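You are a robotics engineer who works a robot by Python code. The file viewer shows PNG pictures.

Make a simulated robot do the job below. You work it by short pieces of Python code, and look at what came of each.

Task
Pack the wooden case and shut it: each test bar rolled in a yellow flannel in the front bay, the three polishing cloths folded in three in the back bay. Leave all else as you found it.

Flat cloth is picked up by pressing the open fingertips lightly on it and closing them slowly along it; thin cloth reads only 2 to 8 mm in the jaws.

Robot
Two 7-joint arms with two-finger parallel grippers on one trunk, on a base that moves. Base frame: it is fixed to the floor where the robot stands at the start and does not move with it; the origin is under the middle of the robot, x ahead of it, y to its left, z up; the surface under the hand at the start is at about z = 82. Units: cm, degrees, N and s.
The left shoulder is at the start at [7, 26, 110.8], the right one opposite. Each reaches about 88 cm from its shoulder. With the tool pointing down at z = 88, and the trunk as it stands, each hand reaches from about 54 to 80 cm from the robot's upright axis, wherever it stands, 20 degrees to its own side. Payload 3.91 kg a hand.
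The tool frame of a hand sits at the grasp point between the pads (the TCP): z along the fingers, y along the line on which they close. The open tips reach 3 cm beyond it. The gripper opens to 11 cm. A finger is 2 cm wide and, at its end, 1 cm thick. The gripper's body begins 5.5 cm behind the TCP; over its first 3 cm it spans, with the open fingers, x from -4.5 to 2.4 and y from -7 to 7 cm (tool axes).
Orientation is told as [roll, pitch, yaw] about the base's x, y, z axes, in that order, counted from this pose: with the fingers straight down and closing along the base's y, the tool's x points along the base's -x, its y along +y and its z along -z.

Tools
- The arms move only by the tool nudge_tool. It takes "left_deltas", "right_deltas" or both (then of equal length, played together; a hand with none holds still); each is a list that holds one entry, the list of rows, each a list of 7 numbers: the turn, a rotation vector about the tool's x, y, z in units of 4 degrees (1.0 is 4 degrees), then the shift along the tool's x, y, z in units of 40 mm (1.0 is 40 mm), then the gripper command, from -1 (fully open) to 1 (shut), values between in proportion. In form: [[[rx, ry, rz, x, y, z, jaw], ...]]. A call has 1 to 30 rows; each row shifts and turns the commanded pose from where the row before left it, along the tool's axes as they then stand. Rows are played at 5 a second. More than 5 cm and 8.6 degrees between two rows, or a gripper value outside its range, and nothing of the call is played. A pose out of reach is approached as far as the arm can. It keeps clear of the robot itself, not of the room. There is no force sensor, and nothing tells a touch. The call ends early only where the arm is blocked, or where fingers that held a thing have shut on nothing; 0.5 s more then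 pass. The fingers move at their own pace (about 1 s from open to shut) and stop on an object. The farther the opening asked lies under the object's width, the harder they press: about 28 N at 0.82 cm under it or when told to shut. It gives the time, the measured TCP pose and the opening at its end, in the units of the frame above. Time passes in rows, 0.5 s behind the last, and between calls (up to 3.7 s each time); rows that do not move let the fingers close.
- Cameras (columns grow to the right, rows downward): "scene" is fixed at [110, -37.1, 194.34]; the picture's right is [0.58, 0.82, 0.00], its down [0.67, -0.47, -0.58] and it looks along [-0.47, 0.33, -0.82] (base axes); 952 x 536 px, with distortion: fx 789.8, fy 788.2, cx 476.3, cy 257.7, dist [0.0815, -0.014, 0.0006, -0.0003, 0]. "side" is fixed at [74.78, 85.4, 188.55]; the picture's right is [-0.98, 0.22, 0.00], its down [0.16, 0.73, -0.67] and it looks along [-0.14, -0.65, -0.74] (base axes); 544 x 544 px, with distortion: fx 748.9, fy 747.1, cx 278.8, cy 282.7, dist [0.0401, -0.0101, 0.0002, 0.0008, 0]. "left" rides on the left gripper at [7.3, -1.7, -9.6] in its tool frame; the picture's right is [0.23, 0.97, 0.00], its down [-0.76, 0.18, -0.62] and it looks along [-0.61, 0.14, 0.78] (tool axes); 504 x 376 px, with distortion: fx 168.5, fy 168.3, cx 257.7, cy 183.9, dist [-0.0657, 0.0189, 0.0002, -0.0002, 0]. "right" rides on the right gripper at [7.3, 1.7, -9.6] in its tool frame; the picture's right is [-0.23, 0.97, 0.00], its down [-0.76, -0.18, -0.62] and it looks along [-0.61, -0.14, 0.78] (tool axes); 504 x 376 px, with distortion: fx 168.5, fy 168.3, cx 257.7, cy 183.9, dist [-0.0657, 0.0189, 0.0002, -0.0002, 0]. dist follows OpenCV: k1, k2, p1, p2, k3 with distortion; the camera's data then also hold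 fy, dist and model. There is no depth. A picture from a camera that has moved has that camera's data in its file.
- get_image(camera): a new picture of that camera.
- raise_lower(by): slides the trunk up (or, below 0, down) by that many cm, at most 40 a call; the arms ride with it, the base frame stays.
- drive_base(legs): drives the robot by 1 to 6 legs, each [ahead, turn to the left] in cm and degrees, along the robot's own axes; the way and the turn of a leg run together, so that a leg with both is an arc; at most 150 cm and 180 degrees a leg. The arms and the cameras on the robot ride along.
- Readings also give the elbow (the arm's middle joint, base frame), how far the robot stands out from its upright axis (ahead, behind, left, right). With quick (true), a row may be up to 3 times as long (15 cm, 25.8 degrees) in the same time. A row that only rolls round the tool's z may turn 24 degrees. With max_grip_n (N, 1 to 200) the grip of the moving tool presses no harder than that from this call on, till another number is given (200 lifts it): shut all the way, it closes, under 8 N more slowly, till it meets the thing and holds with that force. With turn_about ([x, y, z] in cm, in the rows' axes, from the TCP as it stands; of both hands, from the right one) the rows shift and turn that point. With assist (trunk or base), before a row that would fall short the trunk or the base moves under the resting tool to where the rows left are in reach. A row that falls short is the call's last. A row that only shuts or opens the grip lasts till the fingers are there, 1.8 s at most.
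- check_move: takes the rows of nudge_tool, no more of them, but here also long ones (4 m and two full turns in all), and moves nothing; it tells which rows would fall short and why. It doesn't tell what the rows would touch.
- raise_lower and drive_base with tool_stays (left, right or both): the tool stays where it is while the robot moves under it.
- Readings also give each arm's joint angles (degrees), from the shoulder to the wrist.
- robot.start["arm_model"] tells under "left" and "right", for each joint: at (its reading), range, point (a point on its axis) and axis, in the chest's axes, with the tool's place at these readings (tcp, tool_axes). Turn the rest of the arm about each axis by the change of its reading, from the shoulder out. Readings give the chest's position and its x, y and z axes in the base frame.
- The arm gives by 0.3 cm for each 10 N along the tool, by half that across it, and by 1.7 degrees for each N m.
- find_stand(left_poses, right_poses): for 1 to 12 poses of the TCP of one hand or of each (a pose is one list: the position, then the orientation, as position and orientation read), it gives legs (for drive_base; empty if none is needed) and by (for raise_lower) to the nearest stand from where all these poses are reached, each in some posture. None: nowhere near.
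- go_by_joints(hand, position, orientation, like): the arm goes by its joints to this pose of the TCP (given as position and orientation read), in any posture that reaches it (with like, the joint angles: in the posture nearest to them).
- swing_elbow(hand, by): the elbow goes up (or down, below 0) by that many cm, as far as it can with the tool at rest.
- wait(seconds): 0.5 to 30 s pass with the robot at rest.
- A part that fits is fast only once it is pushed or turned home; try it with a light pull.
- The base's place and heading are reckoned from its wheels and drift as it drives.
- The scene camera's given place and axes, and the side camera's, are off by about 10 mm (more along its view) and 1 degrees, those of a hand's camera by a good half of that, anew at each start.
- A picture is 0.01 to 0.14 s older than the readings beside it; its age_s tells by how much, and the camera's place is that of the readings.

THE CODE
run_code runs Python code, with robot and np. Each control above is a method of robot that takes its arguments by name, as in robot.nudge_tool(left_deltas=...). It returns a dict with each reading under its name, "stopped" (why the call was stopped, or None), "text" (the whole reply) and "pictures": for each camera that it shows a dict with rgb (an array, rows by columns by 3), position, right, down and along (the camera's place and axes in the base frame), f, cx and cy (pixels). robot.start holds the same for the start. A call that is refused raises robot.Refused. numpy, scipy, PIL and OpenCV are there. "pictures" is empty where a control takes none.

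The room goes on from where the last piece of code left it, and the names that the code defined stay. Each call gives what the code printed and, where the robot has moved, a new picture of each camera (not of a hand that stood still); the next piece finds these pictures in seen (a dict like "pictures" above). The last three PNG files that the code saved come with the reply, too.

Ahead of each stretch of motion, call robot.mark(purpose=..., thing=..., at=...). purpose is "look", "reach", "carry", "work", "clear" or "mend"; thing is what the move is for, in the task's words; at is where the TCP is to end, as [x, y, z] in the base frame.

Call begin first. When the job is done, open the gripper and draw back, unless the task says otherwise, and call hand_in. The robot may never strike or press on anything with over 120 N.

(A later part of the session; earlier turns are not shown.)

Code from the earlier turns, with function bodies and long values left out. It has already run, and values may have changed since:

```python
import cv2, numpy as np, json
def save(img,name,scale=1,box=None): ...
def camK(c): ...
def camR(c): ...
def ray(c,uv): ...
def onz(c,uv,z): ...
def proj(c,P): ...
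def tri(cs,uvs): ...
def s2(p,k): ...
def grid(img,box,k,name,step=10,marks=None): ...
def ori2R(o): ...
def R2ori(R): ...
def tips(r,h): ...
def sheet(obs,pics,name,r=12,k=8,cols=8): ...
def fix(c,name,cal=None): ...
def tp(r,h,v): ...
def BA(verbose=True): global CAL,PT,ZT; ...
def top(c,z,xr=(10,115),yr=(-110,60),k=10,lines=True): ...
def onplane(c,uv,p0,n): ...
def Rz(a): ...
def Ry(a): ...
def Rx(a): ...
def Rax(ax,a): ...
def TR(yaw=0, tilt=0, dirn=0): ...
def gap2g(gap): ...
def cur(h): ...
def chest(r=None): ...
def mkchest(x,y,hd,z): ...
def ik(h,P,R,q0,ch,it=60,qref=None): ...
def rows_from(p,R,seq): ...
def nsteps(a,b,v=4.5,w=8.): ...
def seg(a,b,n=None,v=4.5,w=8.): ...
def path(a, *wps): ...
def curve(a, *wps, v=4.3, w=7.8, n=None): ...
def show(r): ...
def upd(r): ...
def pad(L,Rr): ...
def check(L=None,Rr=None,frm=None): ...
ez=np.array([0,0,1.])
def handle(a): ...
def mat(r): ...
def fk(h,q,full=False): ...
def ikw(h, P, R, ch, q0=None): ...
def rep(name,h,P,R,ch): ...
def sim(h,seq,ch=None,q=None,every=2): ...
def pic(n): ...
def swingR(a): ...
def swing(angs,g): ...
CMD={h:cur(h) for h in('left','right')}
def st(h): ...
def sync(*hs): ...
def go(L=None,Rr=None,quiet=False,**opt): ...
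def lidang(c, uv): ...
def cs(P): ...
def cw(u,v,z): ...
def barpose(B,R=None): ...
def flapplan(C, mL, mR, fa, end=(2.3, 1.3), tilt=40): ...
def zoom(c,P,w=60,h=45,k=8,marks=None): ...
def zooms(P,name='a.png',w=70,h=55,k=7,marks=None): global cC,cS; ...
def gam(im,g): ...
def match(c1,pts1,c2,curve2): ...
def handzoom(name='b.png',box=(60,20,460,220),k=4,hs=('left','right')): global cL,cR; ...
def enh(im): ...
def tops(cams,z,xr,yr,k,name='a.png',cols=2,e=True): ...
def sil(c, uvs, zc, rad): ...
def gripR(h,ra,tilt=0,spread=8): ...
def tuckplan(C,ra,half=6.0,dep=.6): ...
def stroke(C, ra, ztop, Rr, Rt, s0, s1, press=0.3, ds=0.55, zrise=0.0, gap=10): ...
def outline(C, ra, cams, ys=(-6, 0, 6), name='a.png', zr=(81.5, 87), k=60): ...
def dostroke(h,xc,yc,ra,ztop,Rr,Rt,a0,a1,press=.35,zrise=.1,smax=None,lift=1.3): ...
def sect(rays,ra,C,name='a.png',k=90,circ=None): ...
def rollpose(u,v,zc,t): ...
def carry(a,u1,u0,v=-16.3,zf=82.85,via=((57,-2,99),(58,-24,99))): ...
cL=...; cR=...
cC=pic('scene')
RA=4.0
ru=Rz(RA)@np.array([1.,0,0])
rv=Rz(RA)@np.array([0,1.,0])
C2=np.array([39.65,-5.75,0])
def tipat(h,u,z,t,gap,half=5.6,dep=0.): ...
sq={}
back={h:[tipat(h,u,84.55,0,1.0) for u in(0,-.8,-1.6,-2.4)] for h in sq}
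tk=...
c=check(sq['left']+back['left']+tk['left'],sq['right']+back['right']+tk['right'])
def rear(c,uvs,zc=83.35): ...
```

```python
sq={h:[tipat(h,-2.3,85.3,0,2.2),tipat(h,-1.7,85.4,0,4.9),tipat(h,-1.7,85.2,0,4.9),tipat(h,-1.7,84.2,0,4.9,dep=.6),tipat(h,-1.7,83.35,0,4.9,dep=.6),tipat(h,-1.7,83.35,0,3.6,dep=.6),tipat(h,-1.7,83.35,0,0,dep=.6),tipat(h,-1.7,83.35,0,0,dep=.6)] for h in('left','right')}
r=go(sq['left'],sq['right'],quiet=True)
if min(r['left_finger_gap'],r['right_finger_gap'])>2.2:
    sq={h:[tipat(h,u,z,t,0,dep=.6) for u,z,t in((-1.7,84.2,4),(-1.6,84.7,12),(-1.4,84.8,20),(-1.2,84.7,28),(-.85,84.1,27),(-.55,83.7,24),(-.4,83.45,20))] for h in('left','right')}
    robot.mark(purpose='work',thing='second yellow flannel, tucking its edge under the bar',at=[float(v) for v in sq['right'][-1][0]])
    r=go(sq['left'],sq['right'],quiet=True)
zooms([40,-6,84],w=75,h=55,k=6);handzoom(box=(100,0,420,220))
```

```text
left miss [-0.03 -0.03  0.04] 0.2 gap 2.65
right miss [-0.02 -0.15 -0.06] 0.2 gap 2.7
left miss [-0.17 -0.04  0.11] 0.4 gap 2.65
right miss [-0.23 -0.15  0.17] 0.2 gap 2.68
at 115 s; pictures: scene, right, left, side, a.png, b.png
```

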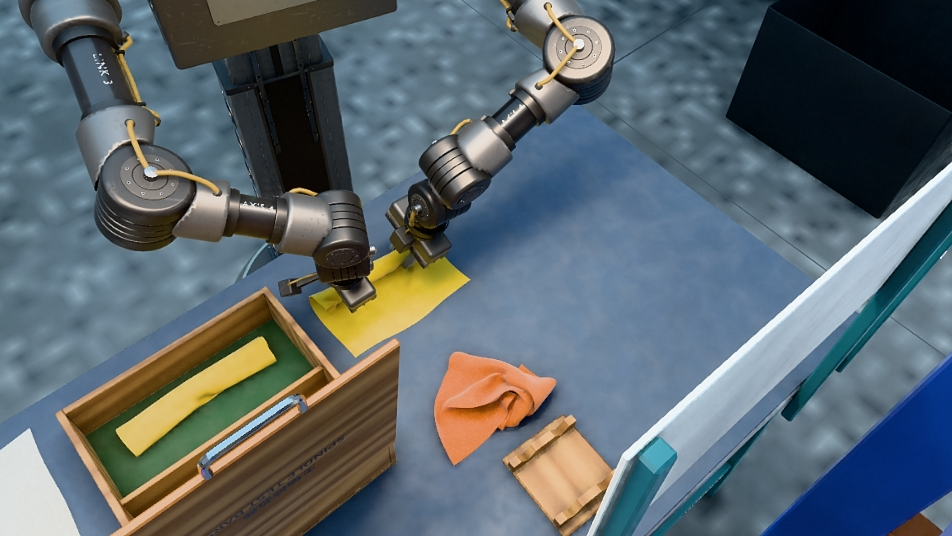

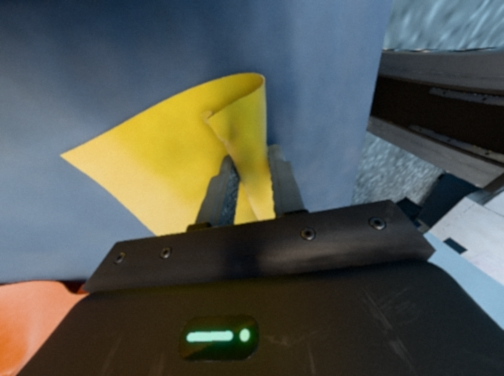

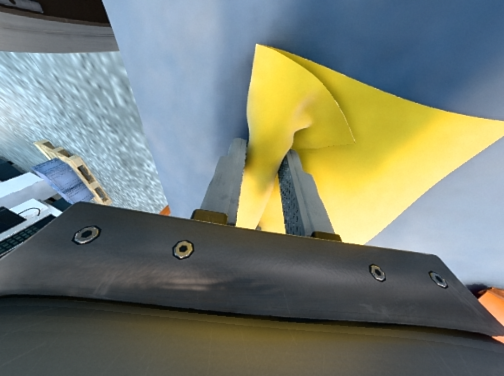

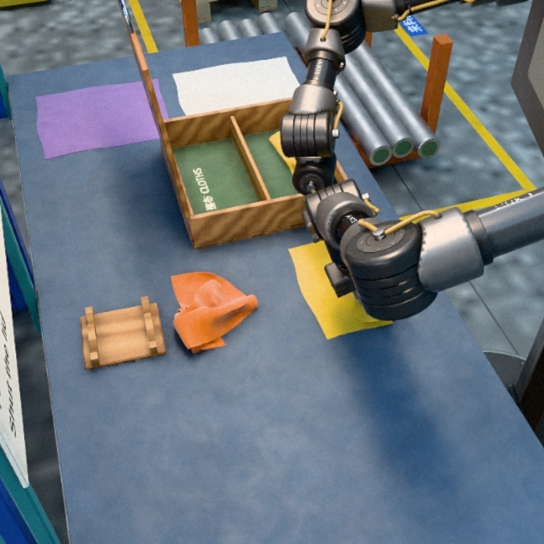

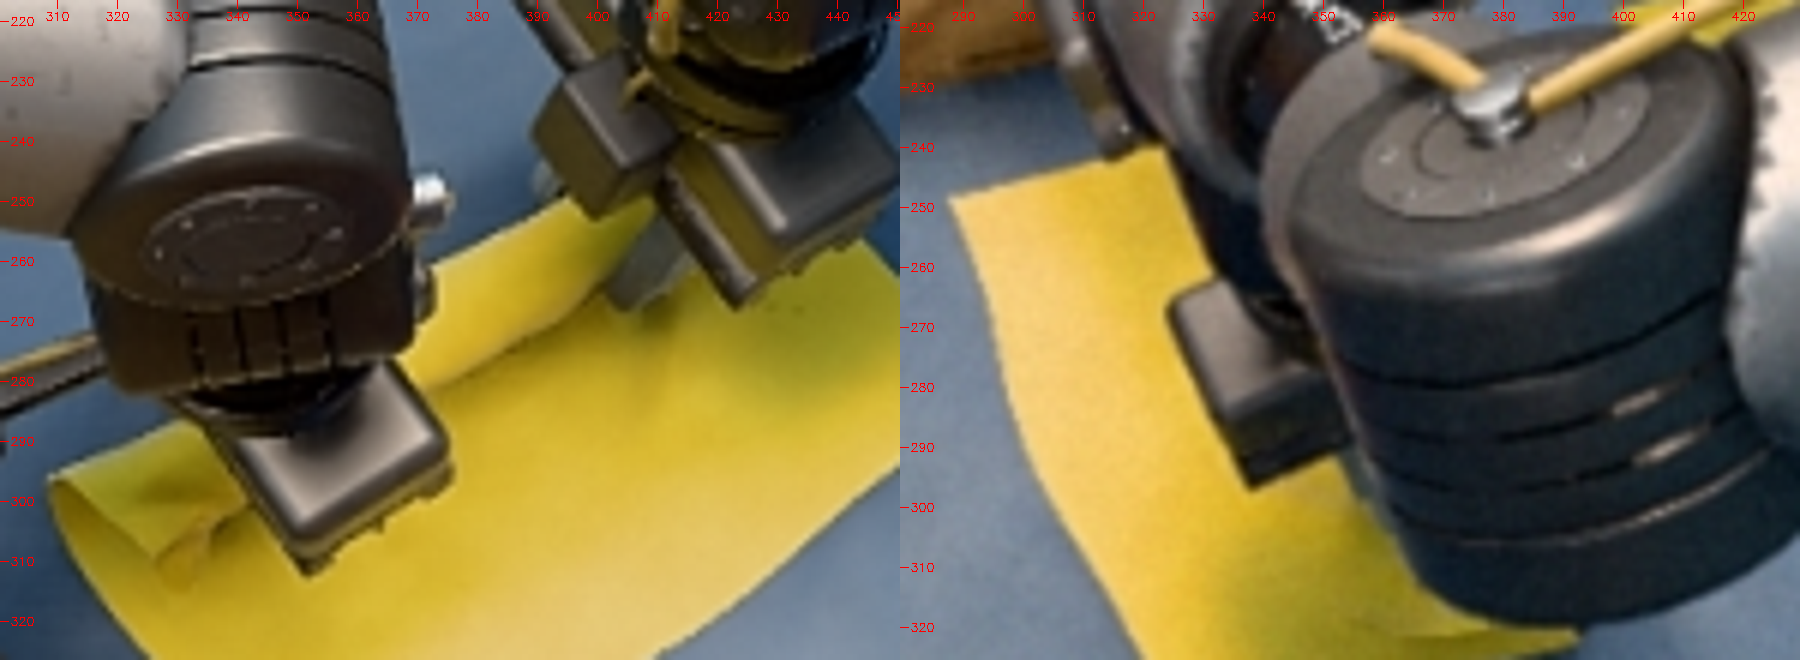

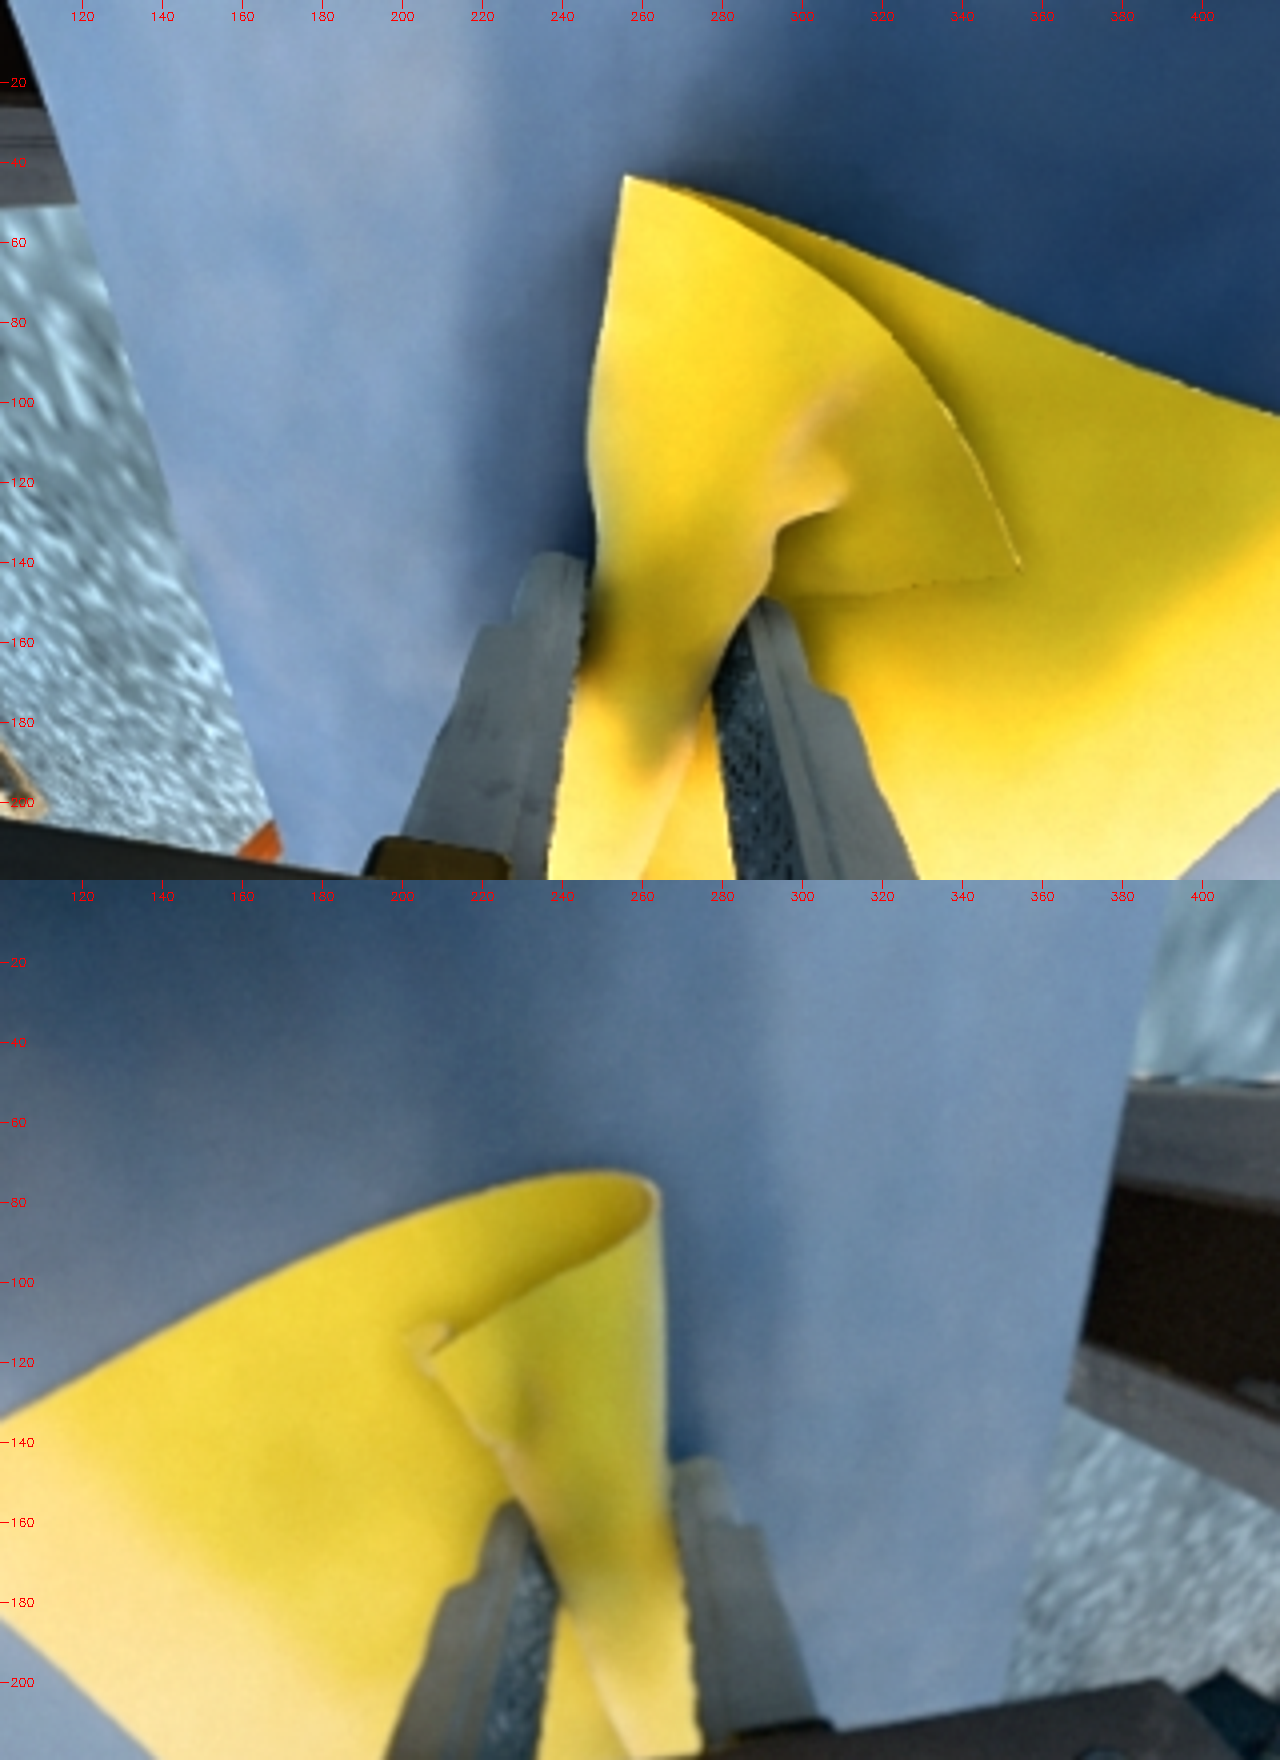

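```python
def stroke2(u0,ztop,a0,a1,Rr=1.32,Rt=1.4,hw=1.25,press=.28,zrise=.05,gap=.95):
    s0=-np.radians(a0)*Rr;sf=2*hw*Rr/Rt;s1=sf+np.radians(a1)*Rr;pts=[]
    for s in np.linspace(s0,s1,int(np.ceil((s1-s0)/.6))+1):
        if s<0: a=s/Rr;u=s+Rt*np.sin(a)-hw
        elif s<sf: a=0;u=s+s*Rt/Rr-hw
        else: a=(s-sf)/Rr;u=s+Rt*np.sin(a)+hw
        pts.append((u0-s0+u-press*np.sin(a/2),ztop+.06-Rt*(1-np.cos(a))+zrise*(s-s0)/(s1-s0)-press*np.cos(a/2)))
    return {h:[tipat(h,u,z,0,gap) for u,z in pts] for h in('left','right')},pts,u0+s1-s0
stk,pts,ue=stroke2(-.6,84.72,35,22)
sq={h:[tipat(h,-.4,83.7,18,4.2,dep=.6),tipat(h,-.4,83.8,16,4.2,dep=.6),tipat(h,-.2,85.0,9,4.2,dep=.6),tipat(h,-.6,86.0,3,3.2),tipat(h,-1.6,86.0,0,1.6),tipat(h,pts[0][0]-.2,85.9,0,.95),tipat(h,pts[0][0]-.1,pts[0][1]+.6,0,.95)]+stk[h] for h in stk}
robot.mark(purpose='work',thing='second test bar, rolling it in its flannel',at=[float(v) for v in sq['right'][-1][0]])
r=go(sq['left'],sq['right'],quiet=True);print(ue,pts)
zooms([43,-6,84],w=75,h=55,k=6);handzoom(box=(100,0,420,220))
```

```text
left miss [ 0.09 -0.08  0.04] 0.1 gap 0.96
right miss [ 0.02 -0.12 -0.01] 0.4 gap 0.94
3.070328586343391 [(np.float64(-2.5688093870302677), np.float64(84.25977211579509)), (np.float64(-1.5926448918403457), np.float64(84.4769097157816)), (np.float64(-0.5443252393529737), np.float64(84.51428571428572)), (np.float64(0.5361178077091503), np.float64(84.52142857142857)), (np.float64(1.616560854771274), np.float64(84.52857142857142)), (np.float64(2.6970039018333978), np.float64(84.53571428571429)), (np.float64(3.7774469488955225), np.float64(84.54285714285714)), (np.float64(4.791351298420236), np.float64(84.45320178502816))]
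at 119 s; pictures: scene, right, left, side, a.png, b.png
```

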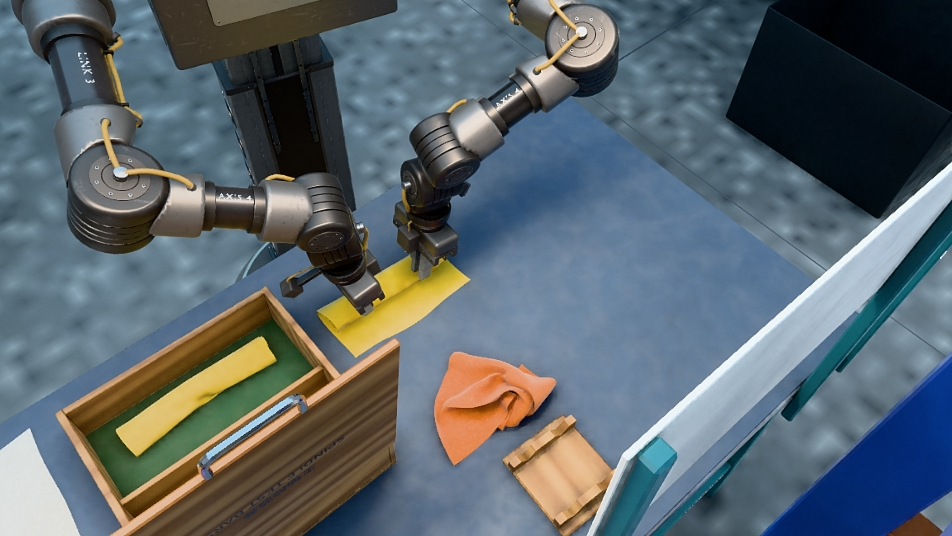

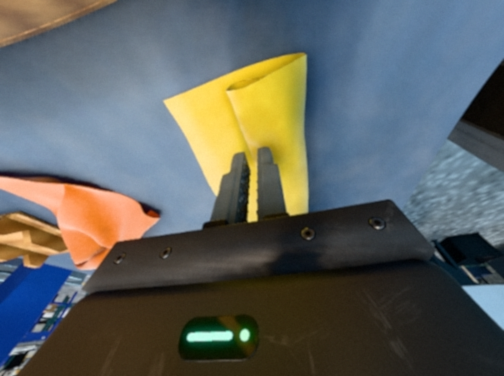

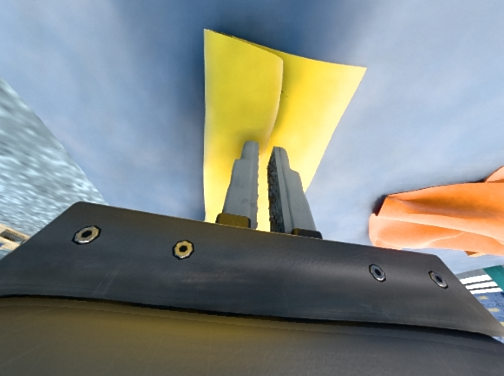

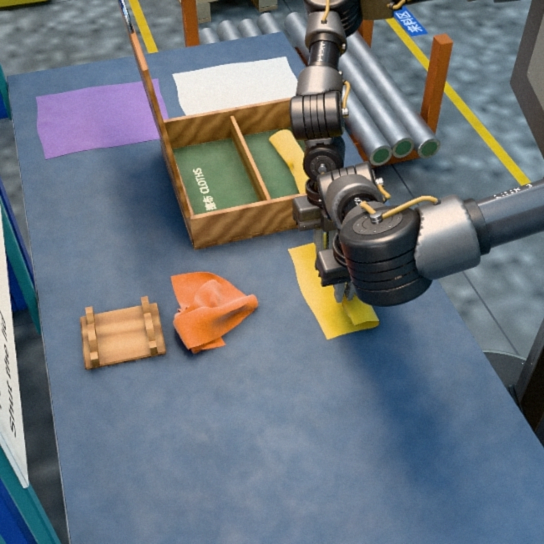

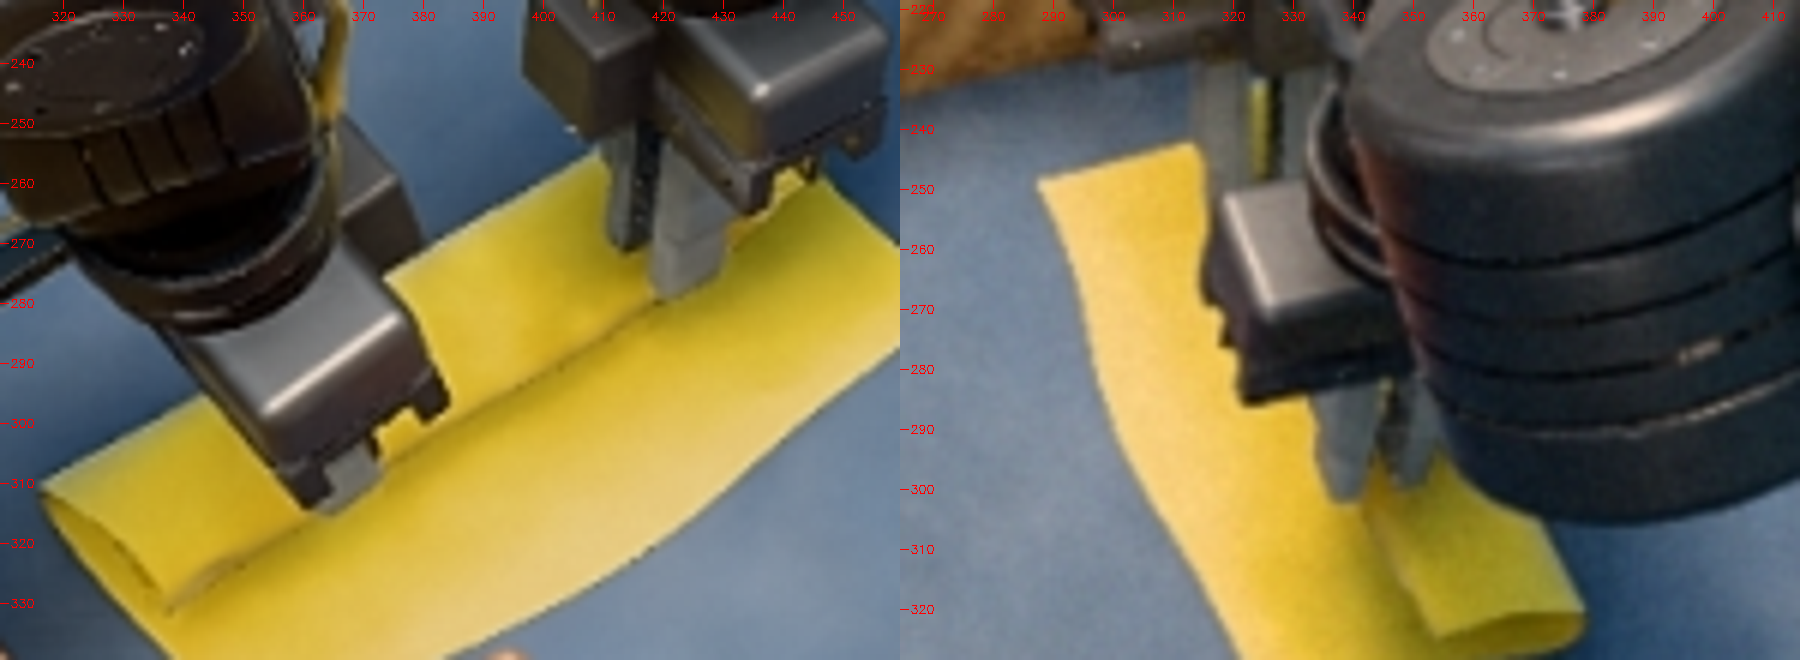

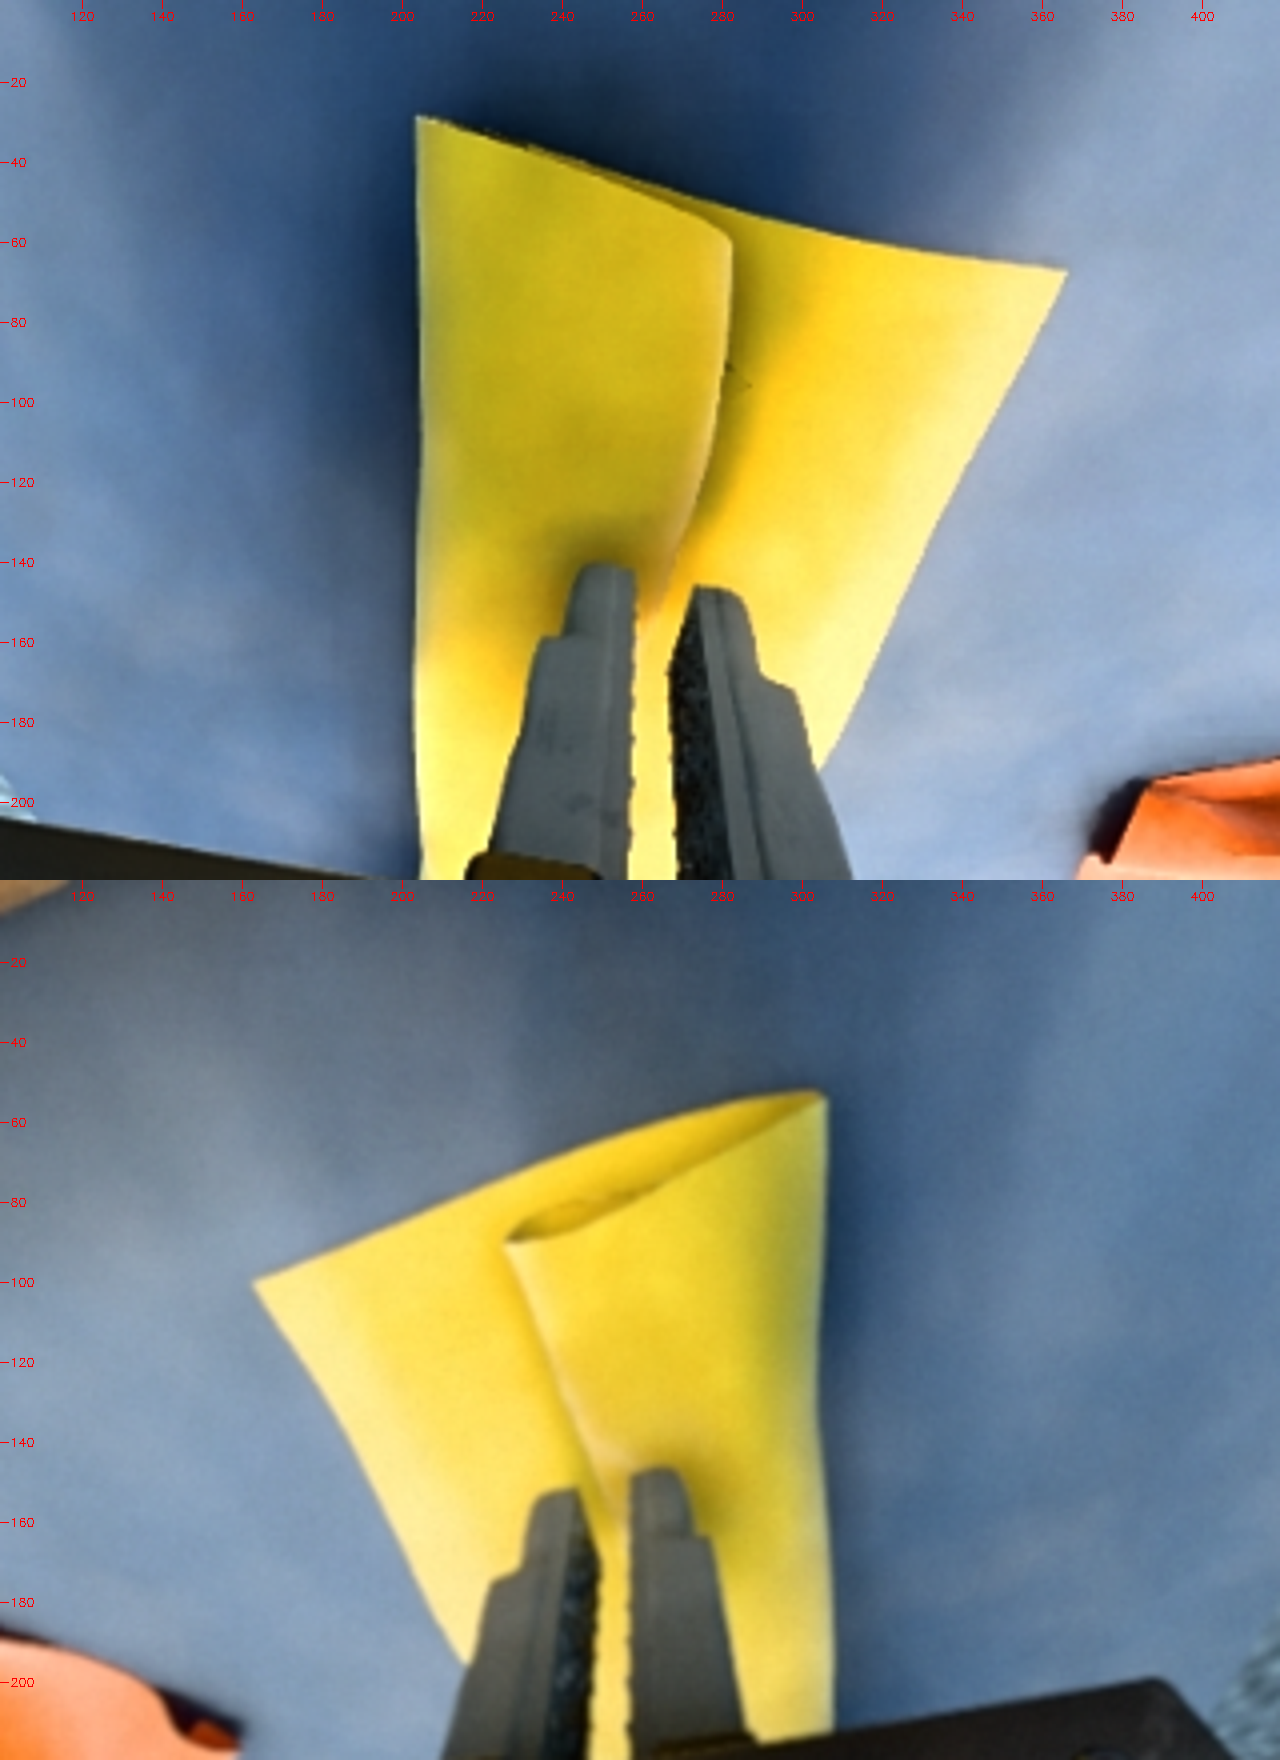

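```python
sect([(cL,[(204.5,100),(204,140),(203,180),(277,110),(268,140)],(255,0,0)),(cR,[(304,110),(305,150),(307,190),(240,120),(250,148)],(0,160,0)),(cC,[(335,300.5),(380,272),(400,260),(355,319),(385,302),(405,290)],(0,0,255))],RA,C2+ru*2.5,circ=(C2[0]+2.5,83.4,1.25),name='c.png')
print(rear(cL,[(366,68),(330,135),(305,190)],82.1),rear(cR,[(163,100),(190,145),(215,193)],82.1))
```

```text
[[ 9.9  12.34]
 [10.12  7.39]
 [10.97  0.44]] [[ 10.32 -11.49]
 [ 10.36  -7.27]
 [ 10.93  -0.28]]
at 119 s; pictures: c.png
```

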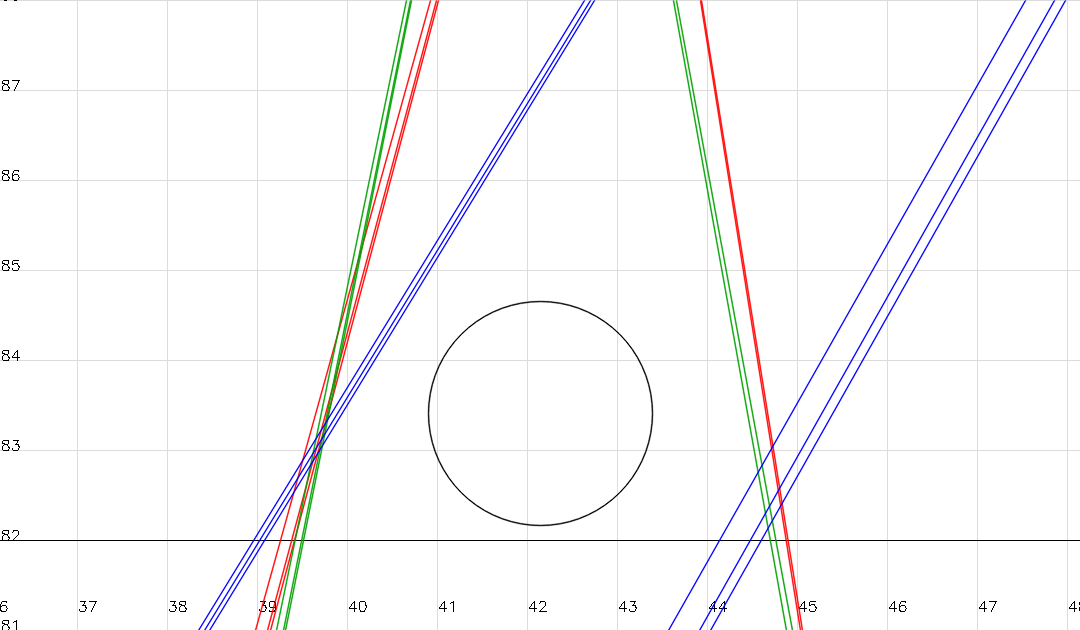

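```python
def dostroke2(u0,ztop,a0,a1,**kw):
    stk,pts,ue=stroke2(u0,ztop,a0,a1,**kw);u_now=((CMD['left'][0]+CMD['right'][0])/2-C2)@ru
    sq={h:[tipat(h,u_now-.3,86.1,0,.95),tipat(h,(u_now+pts[0][0])/2,86.3,0,.95),tipat(h,pts[0][0]-.2,86.0,0,.95),tipat(h,pts[0][0]-.1,pts[0][1]+.5,0,.95)]+stk[h] for h in stk}
    robot.mark(purpose='work',thing='second test bar, rolling it in its flannel',at=[float(v) for v in sq['right'][-1][0]])
    r=go(sq['left'],sq['right'],quiet=True);print(ue,pts[-1]);return ue
ue=dostroke2(2.55,84.75,38,15,press=.32)
zooms([46,-6,84],w=75,h=55,k=6);handzoom(box=(100,0,420,220))
```

```text
left miss [-0.01  0.    0.07] 0.1 gap 0.96
right miss [ 0.04 -0.14  0.08] 0.3 gap 0.91
6.12817520183809 (np.float64(7.6987534834712035), np.float64(84.49503380116508))
at 121 s; pictures: scene, right, left, side, a.png, b.png
```

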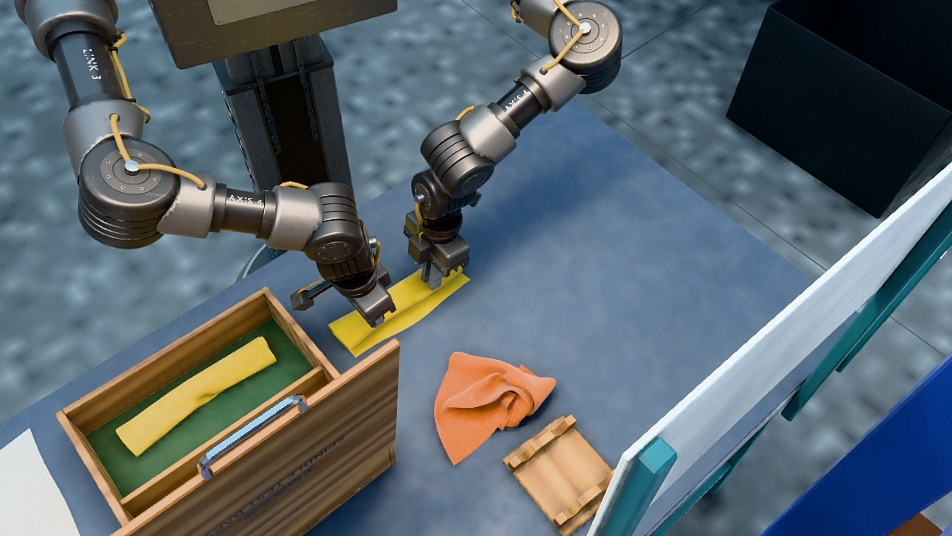

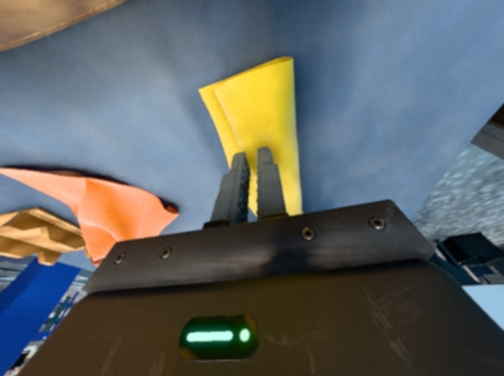

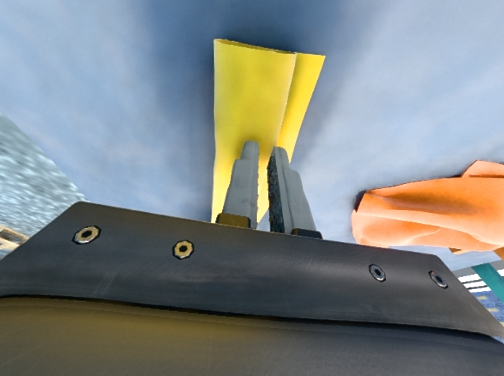

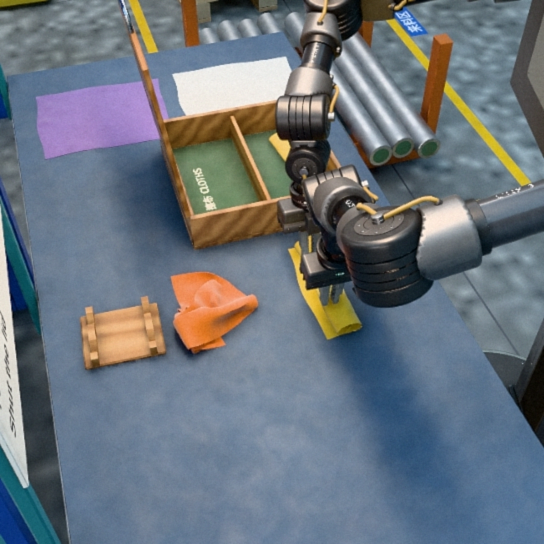

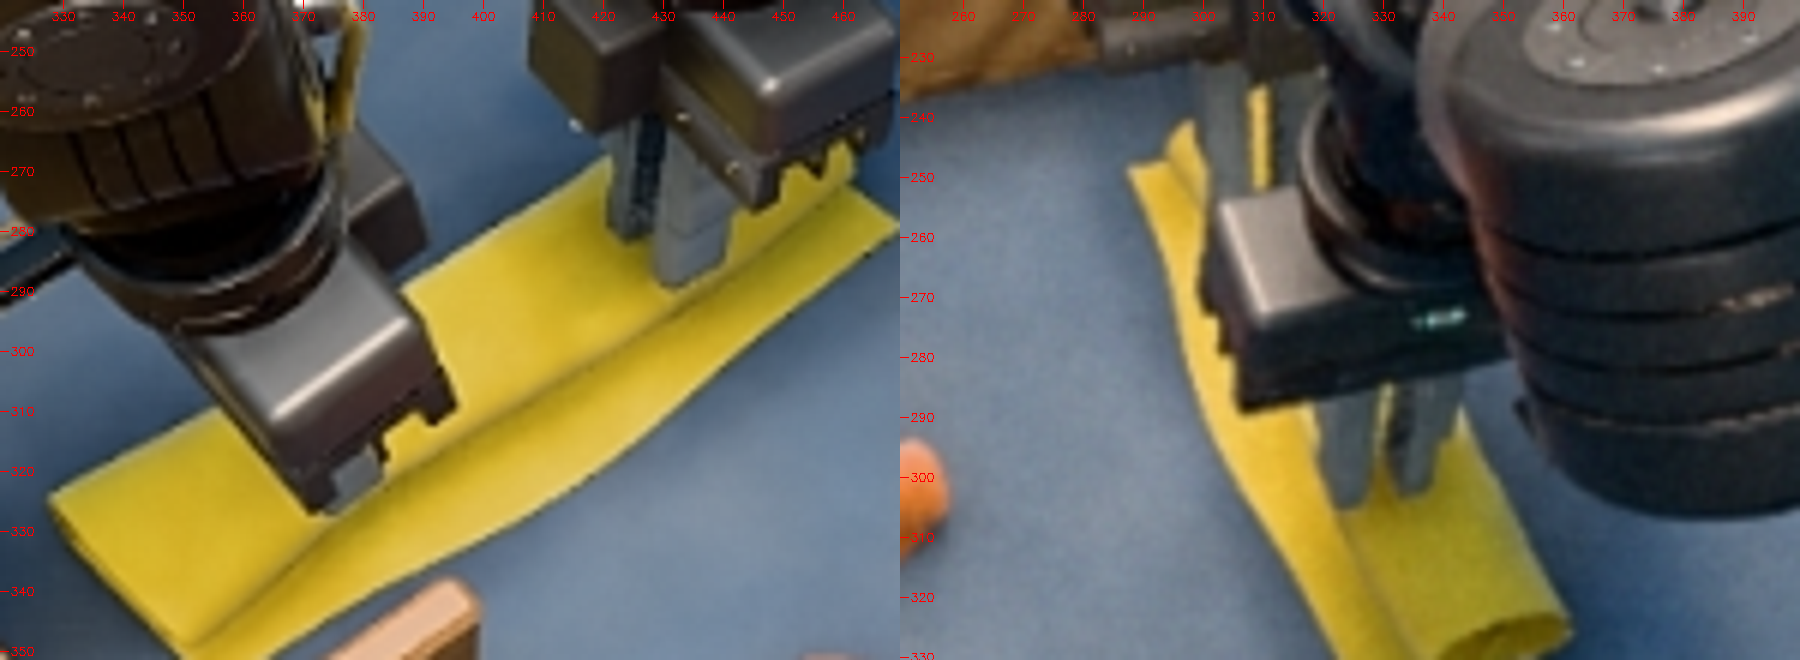

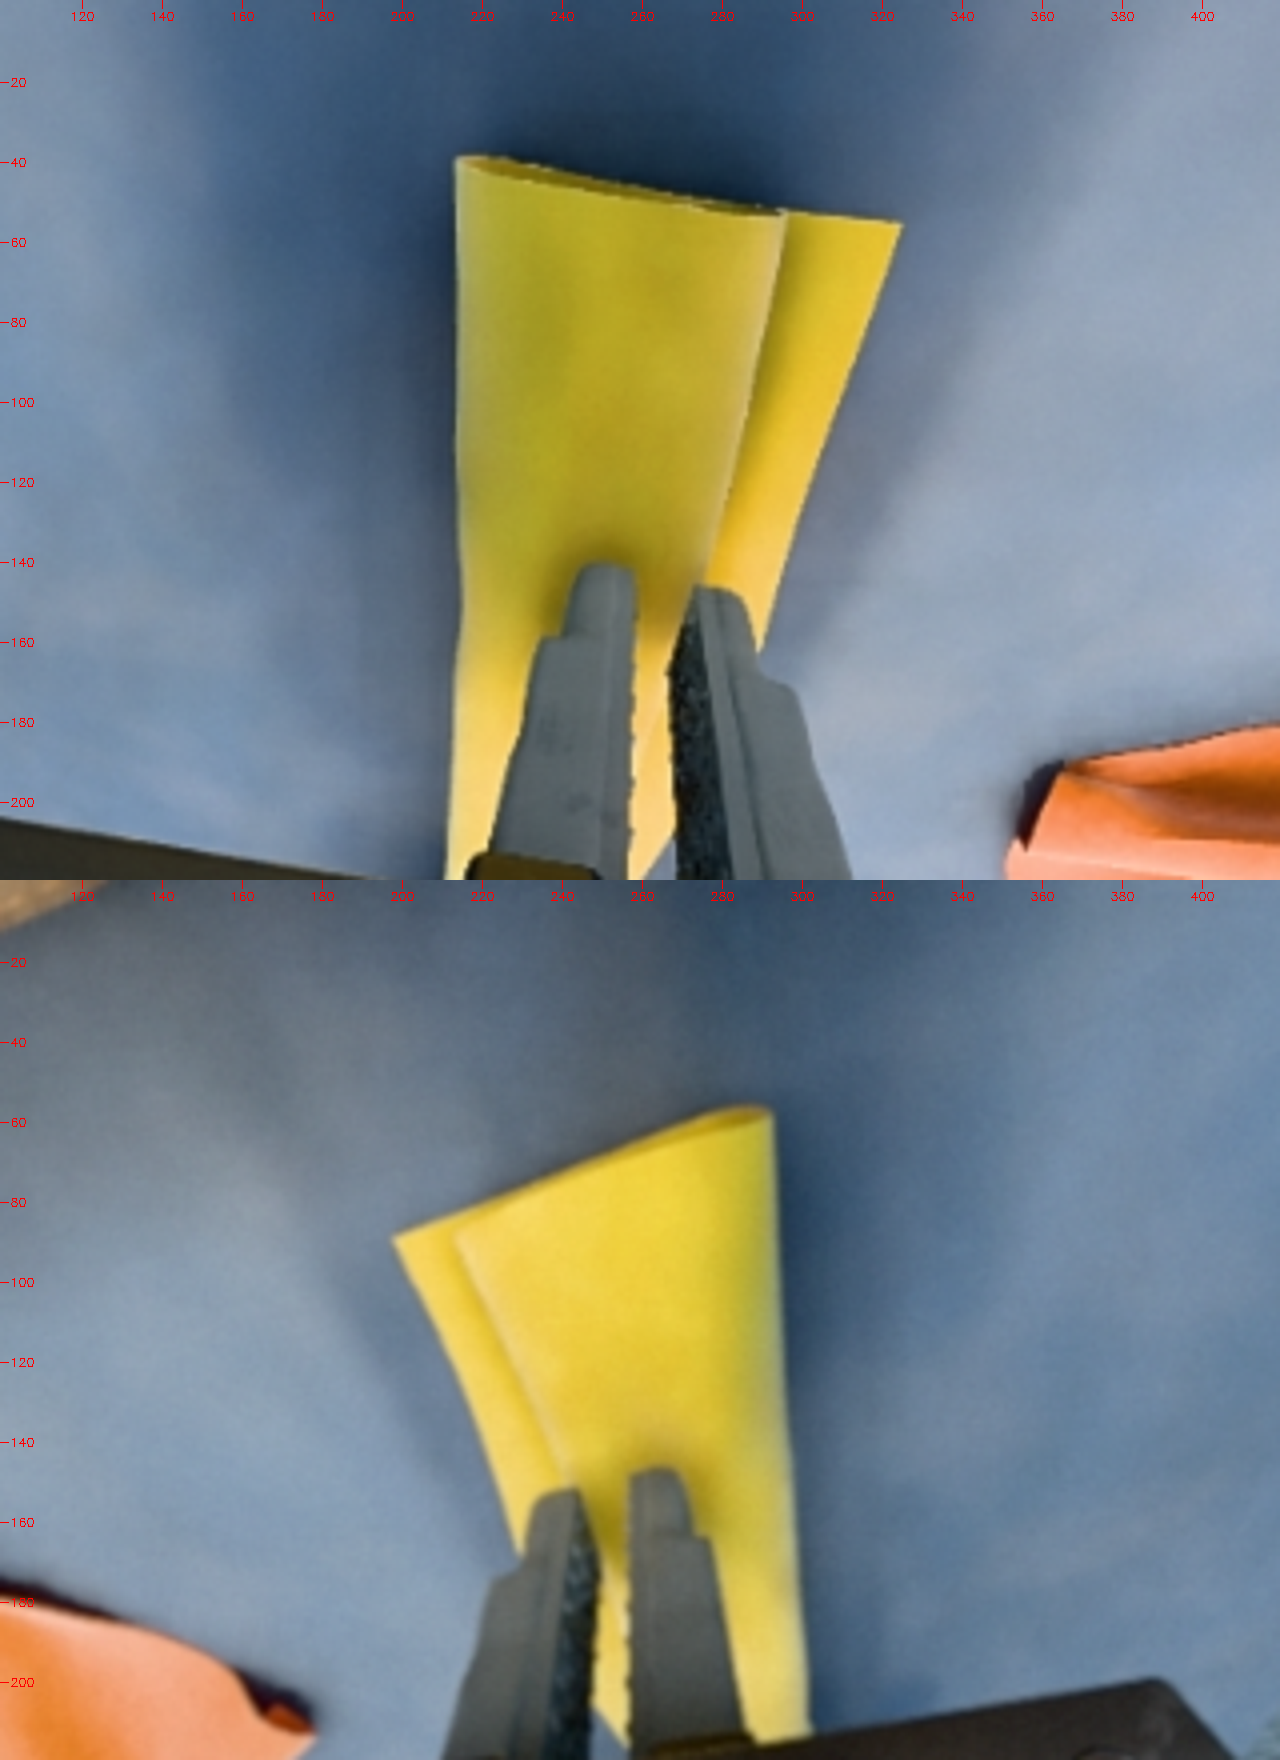

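```python
ue=dostroke2(5.85,84.8,40,20,press=.32)
PG=C2+ru*9.55+[0,0,85.6];Rg=TR(RA+90)
Ls=path(st('left'),(CMD['left'][0]+[0,0,2.5],None,None,1));Ls+=curve(Ls[-1],((52,8,95),TR(-100),gap2g(2)),((54,16,99),TR(-125),gap2g(4)),n=7)
Rs=path(st('right'),(CMD['right'][0]+[0,0,2.5],None,None,1));Rs+=curve(Rs[-1],(PG+[.5,-4,4.5],gripR('right',RA,0,4),gap2g(5)),(PG+[0,0,4],Rg,gap2g(6.8)),n=7)
robot.mark(purpose='reach',thing='second rolled test bar',at=[float(v) for v in PG])
r=go(Ls,Rs,quiet=True)
zooms([48,-6,84],w=85,h=65,k=5);handzoom(box=(100,0,420,220),hs=['right']);cL=pic('left')
tops([cR,cC],83.5,(36,58),(-56,10),13,name='c.png',e=False)
```

```text
left miss [ 0.01 -0.09  0.09] 0.2 gap 0.96
right miss [-0.01 -0.14 -0.01] 0.2 gap 0.94
9.589443624722366 (np.float64(11.262704408524886), np.float64(84.51043118813635))
left miss [-0.01 -0.11  0.13] 0.3 gap 4.0
right miss [-0.02 -0.26 -0.03] 0.3 gap 6.81
at 127 s; pictures: scene, right, left, side, a.png, b.png, c.png
```

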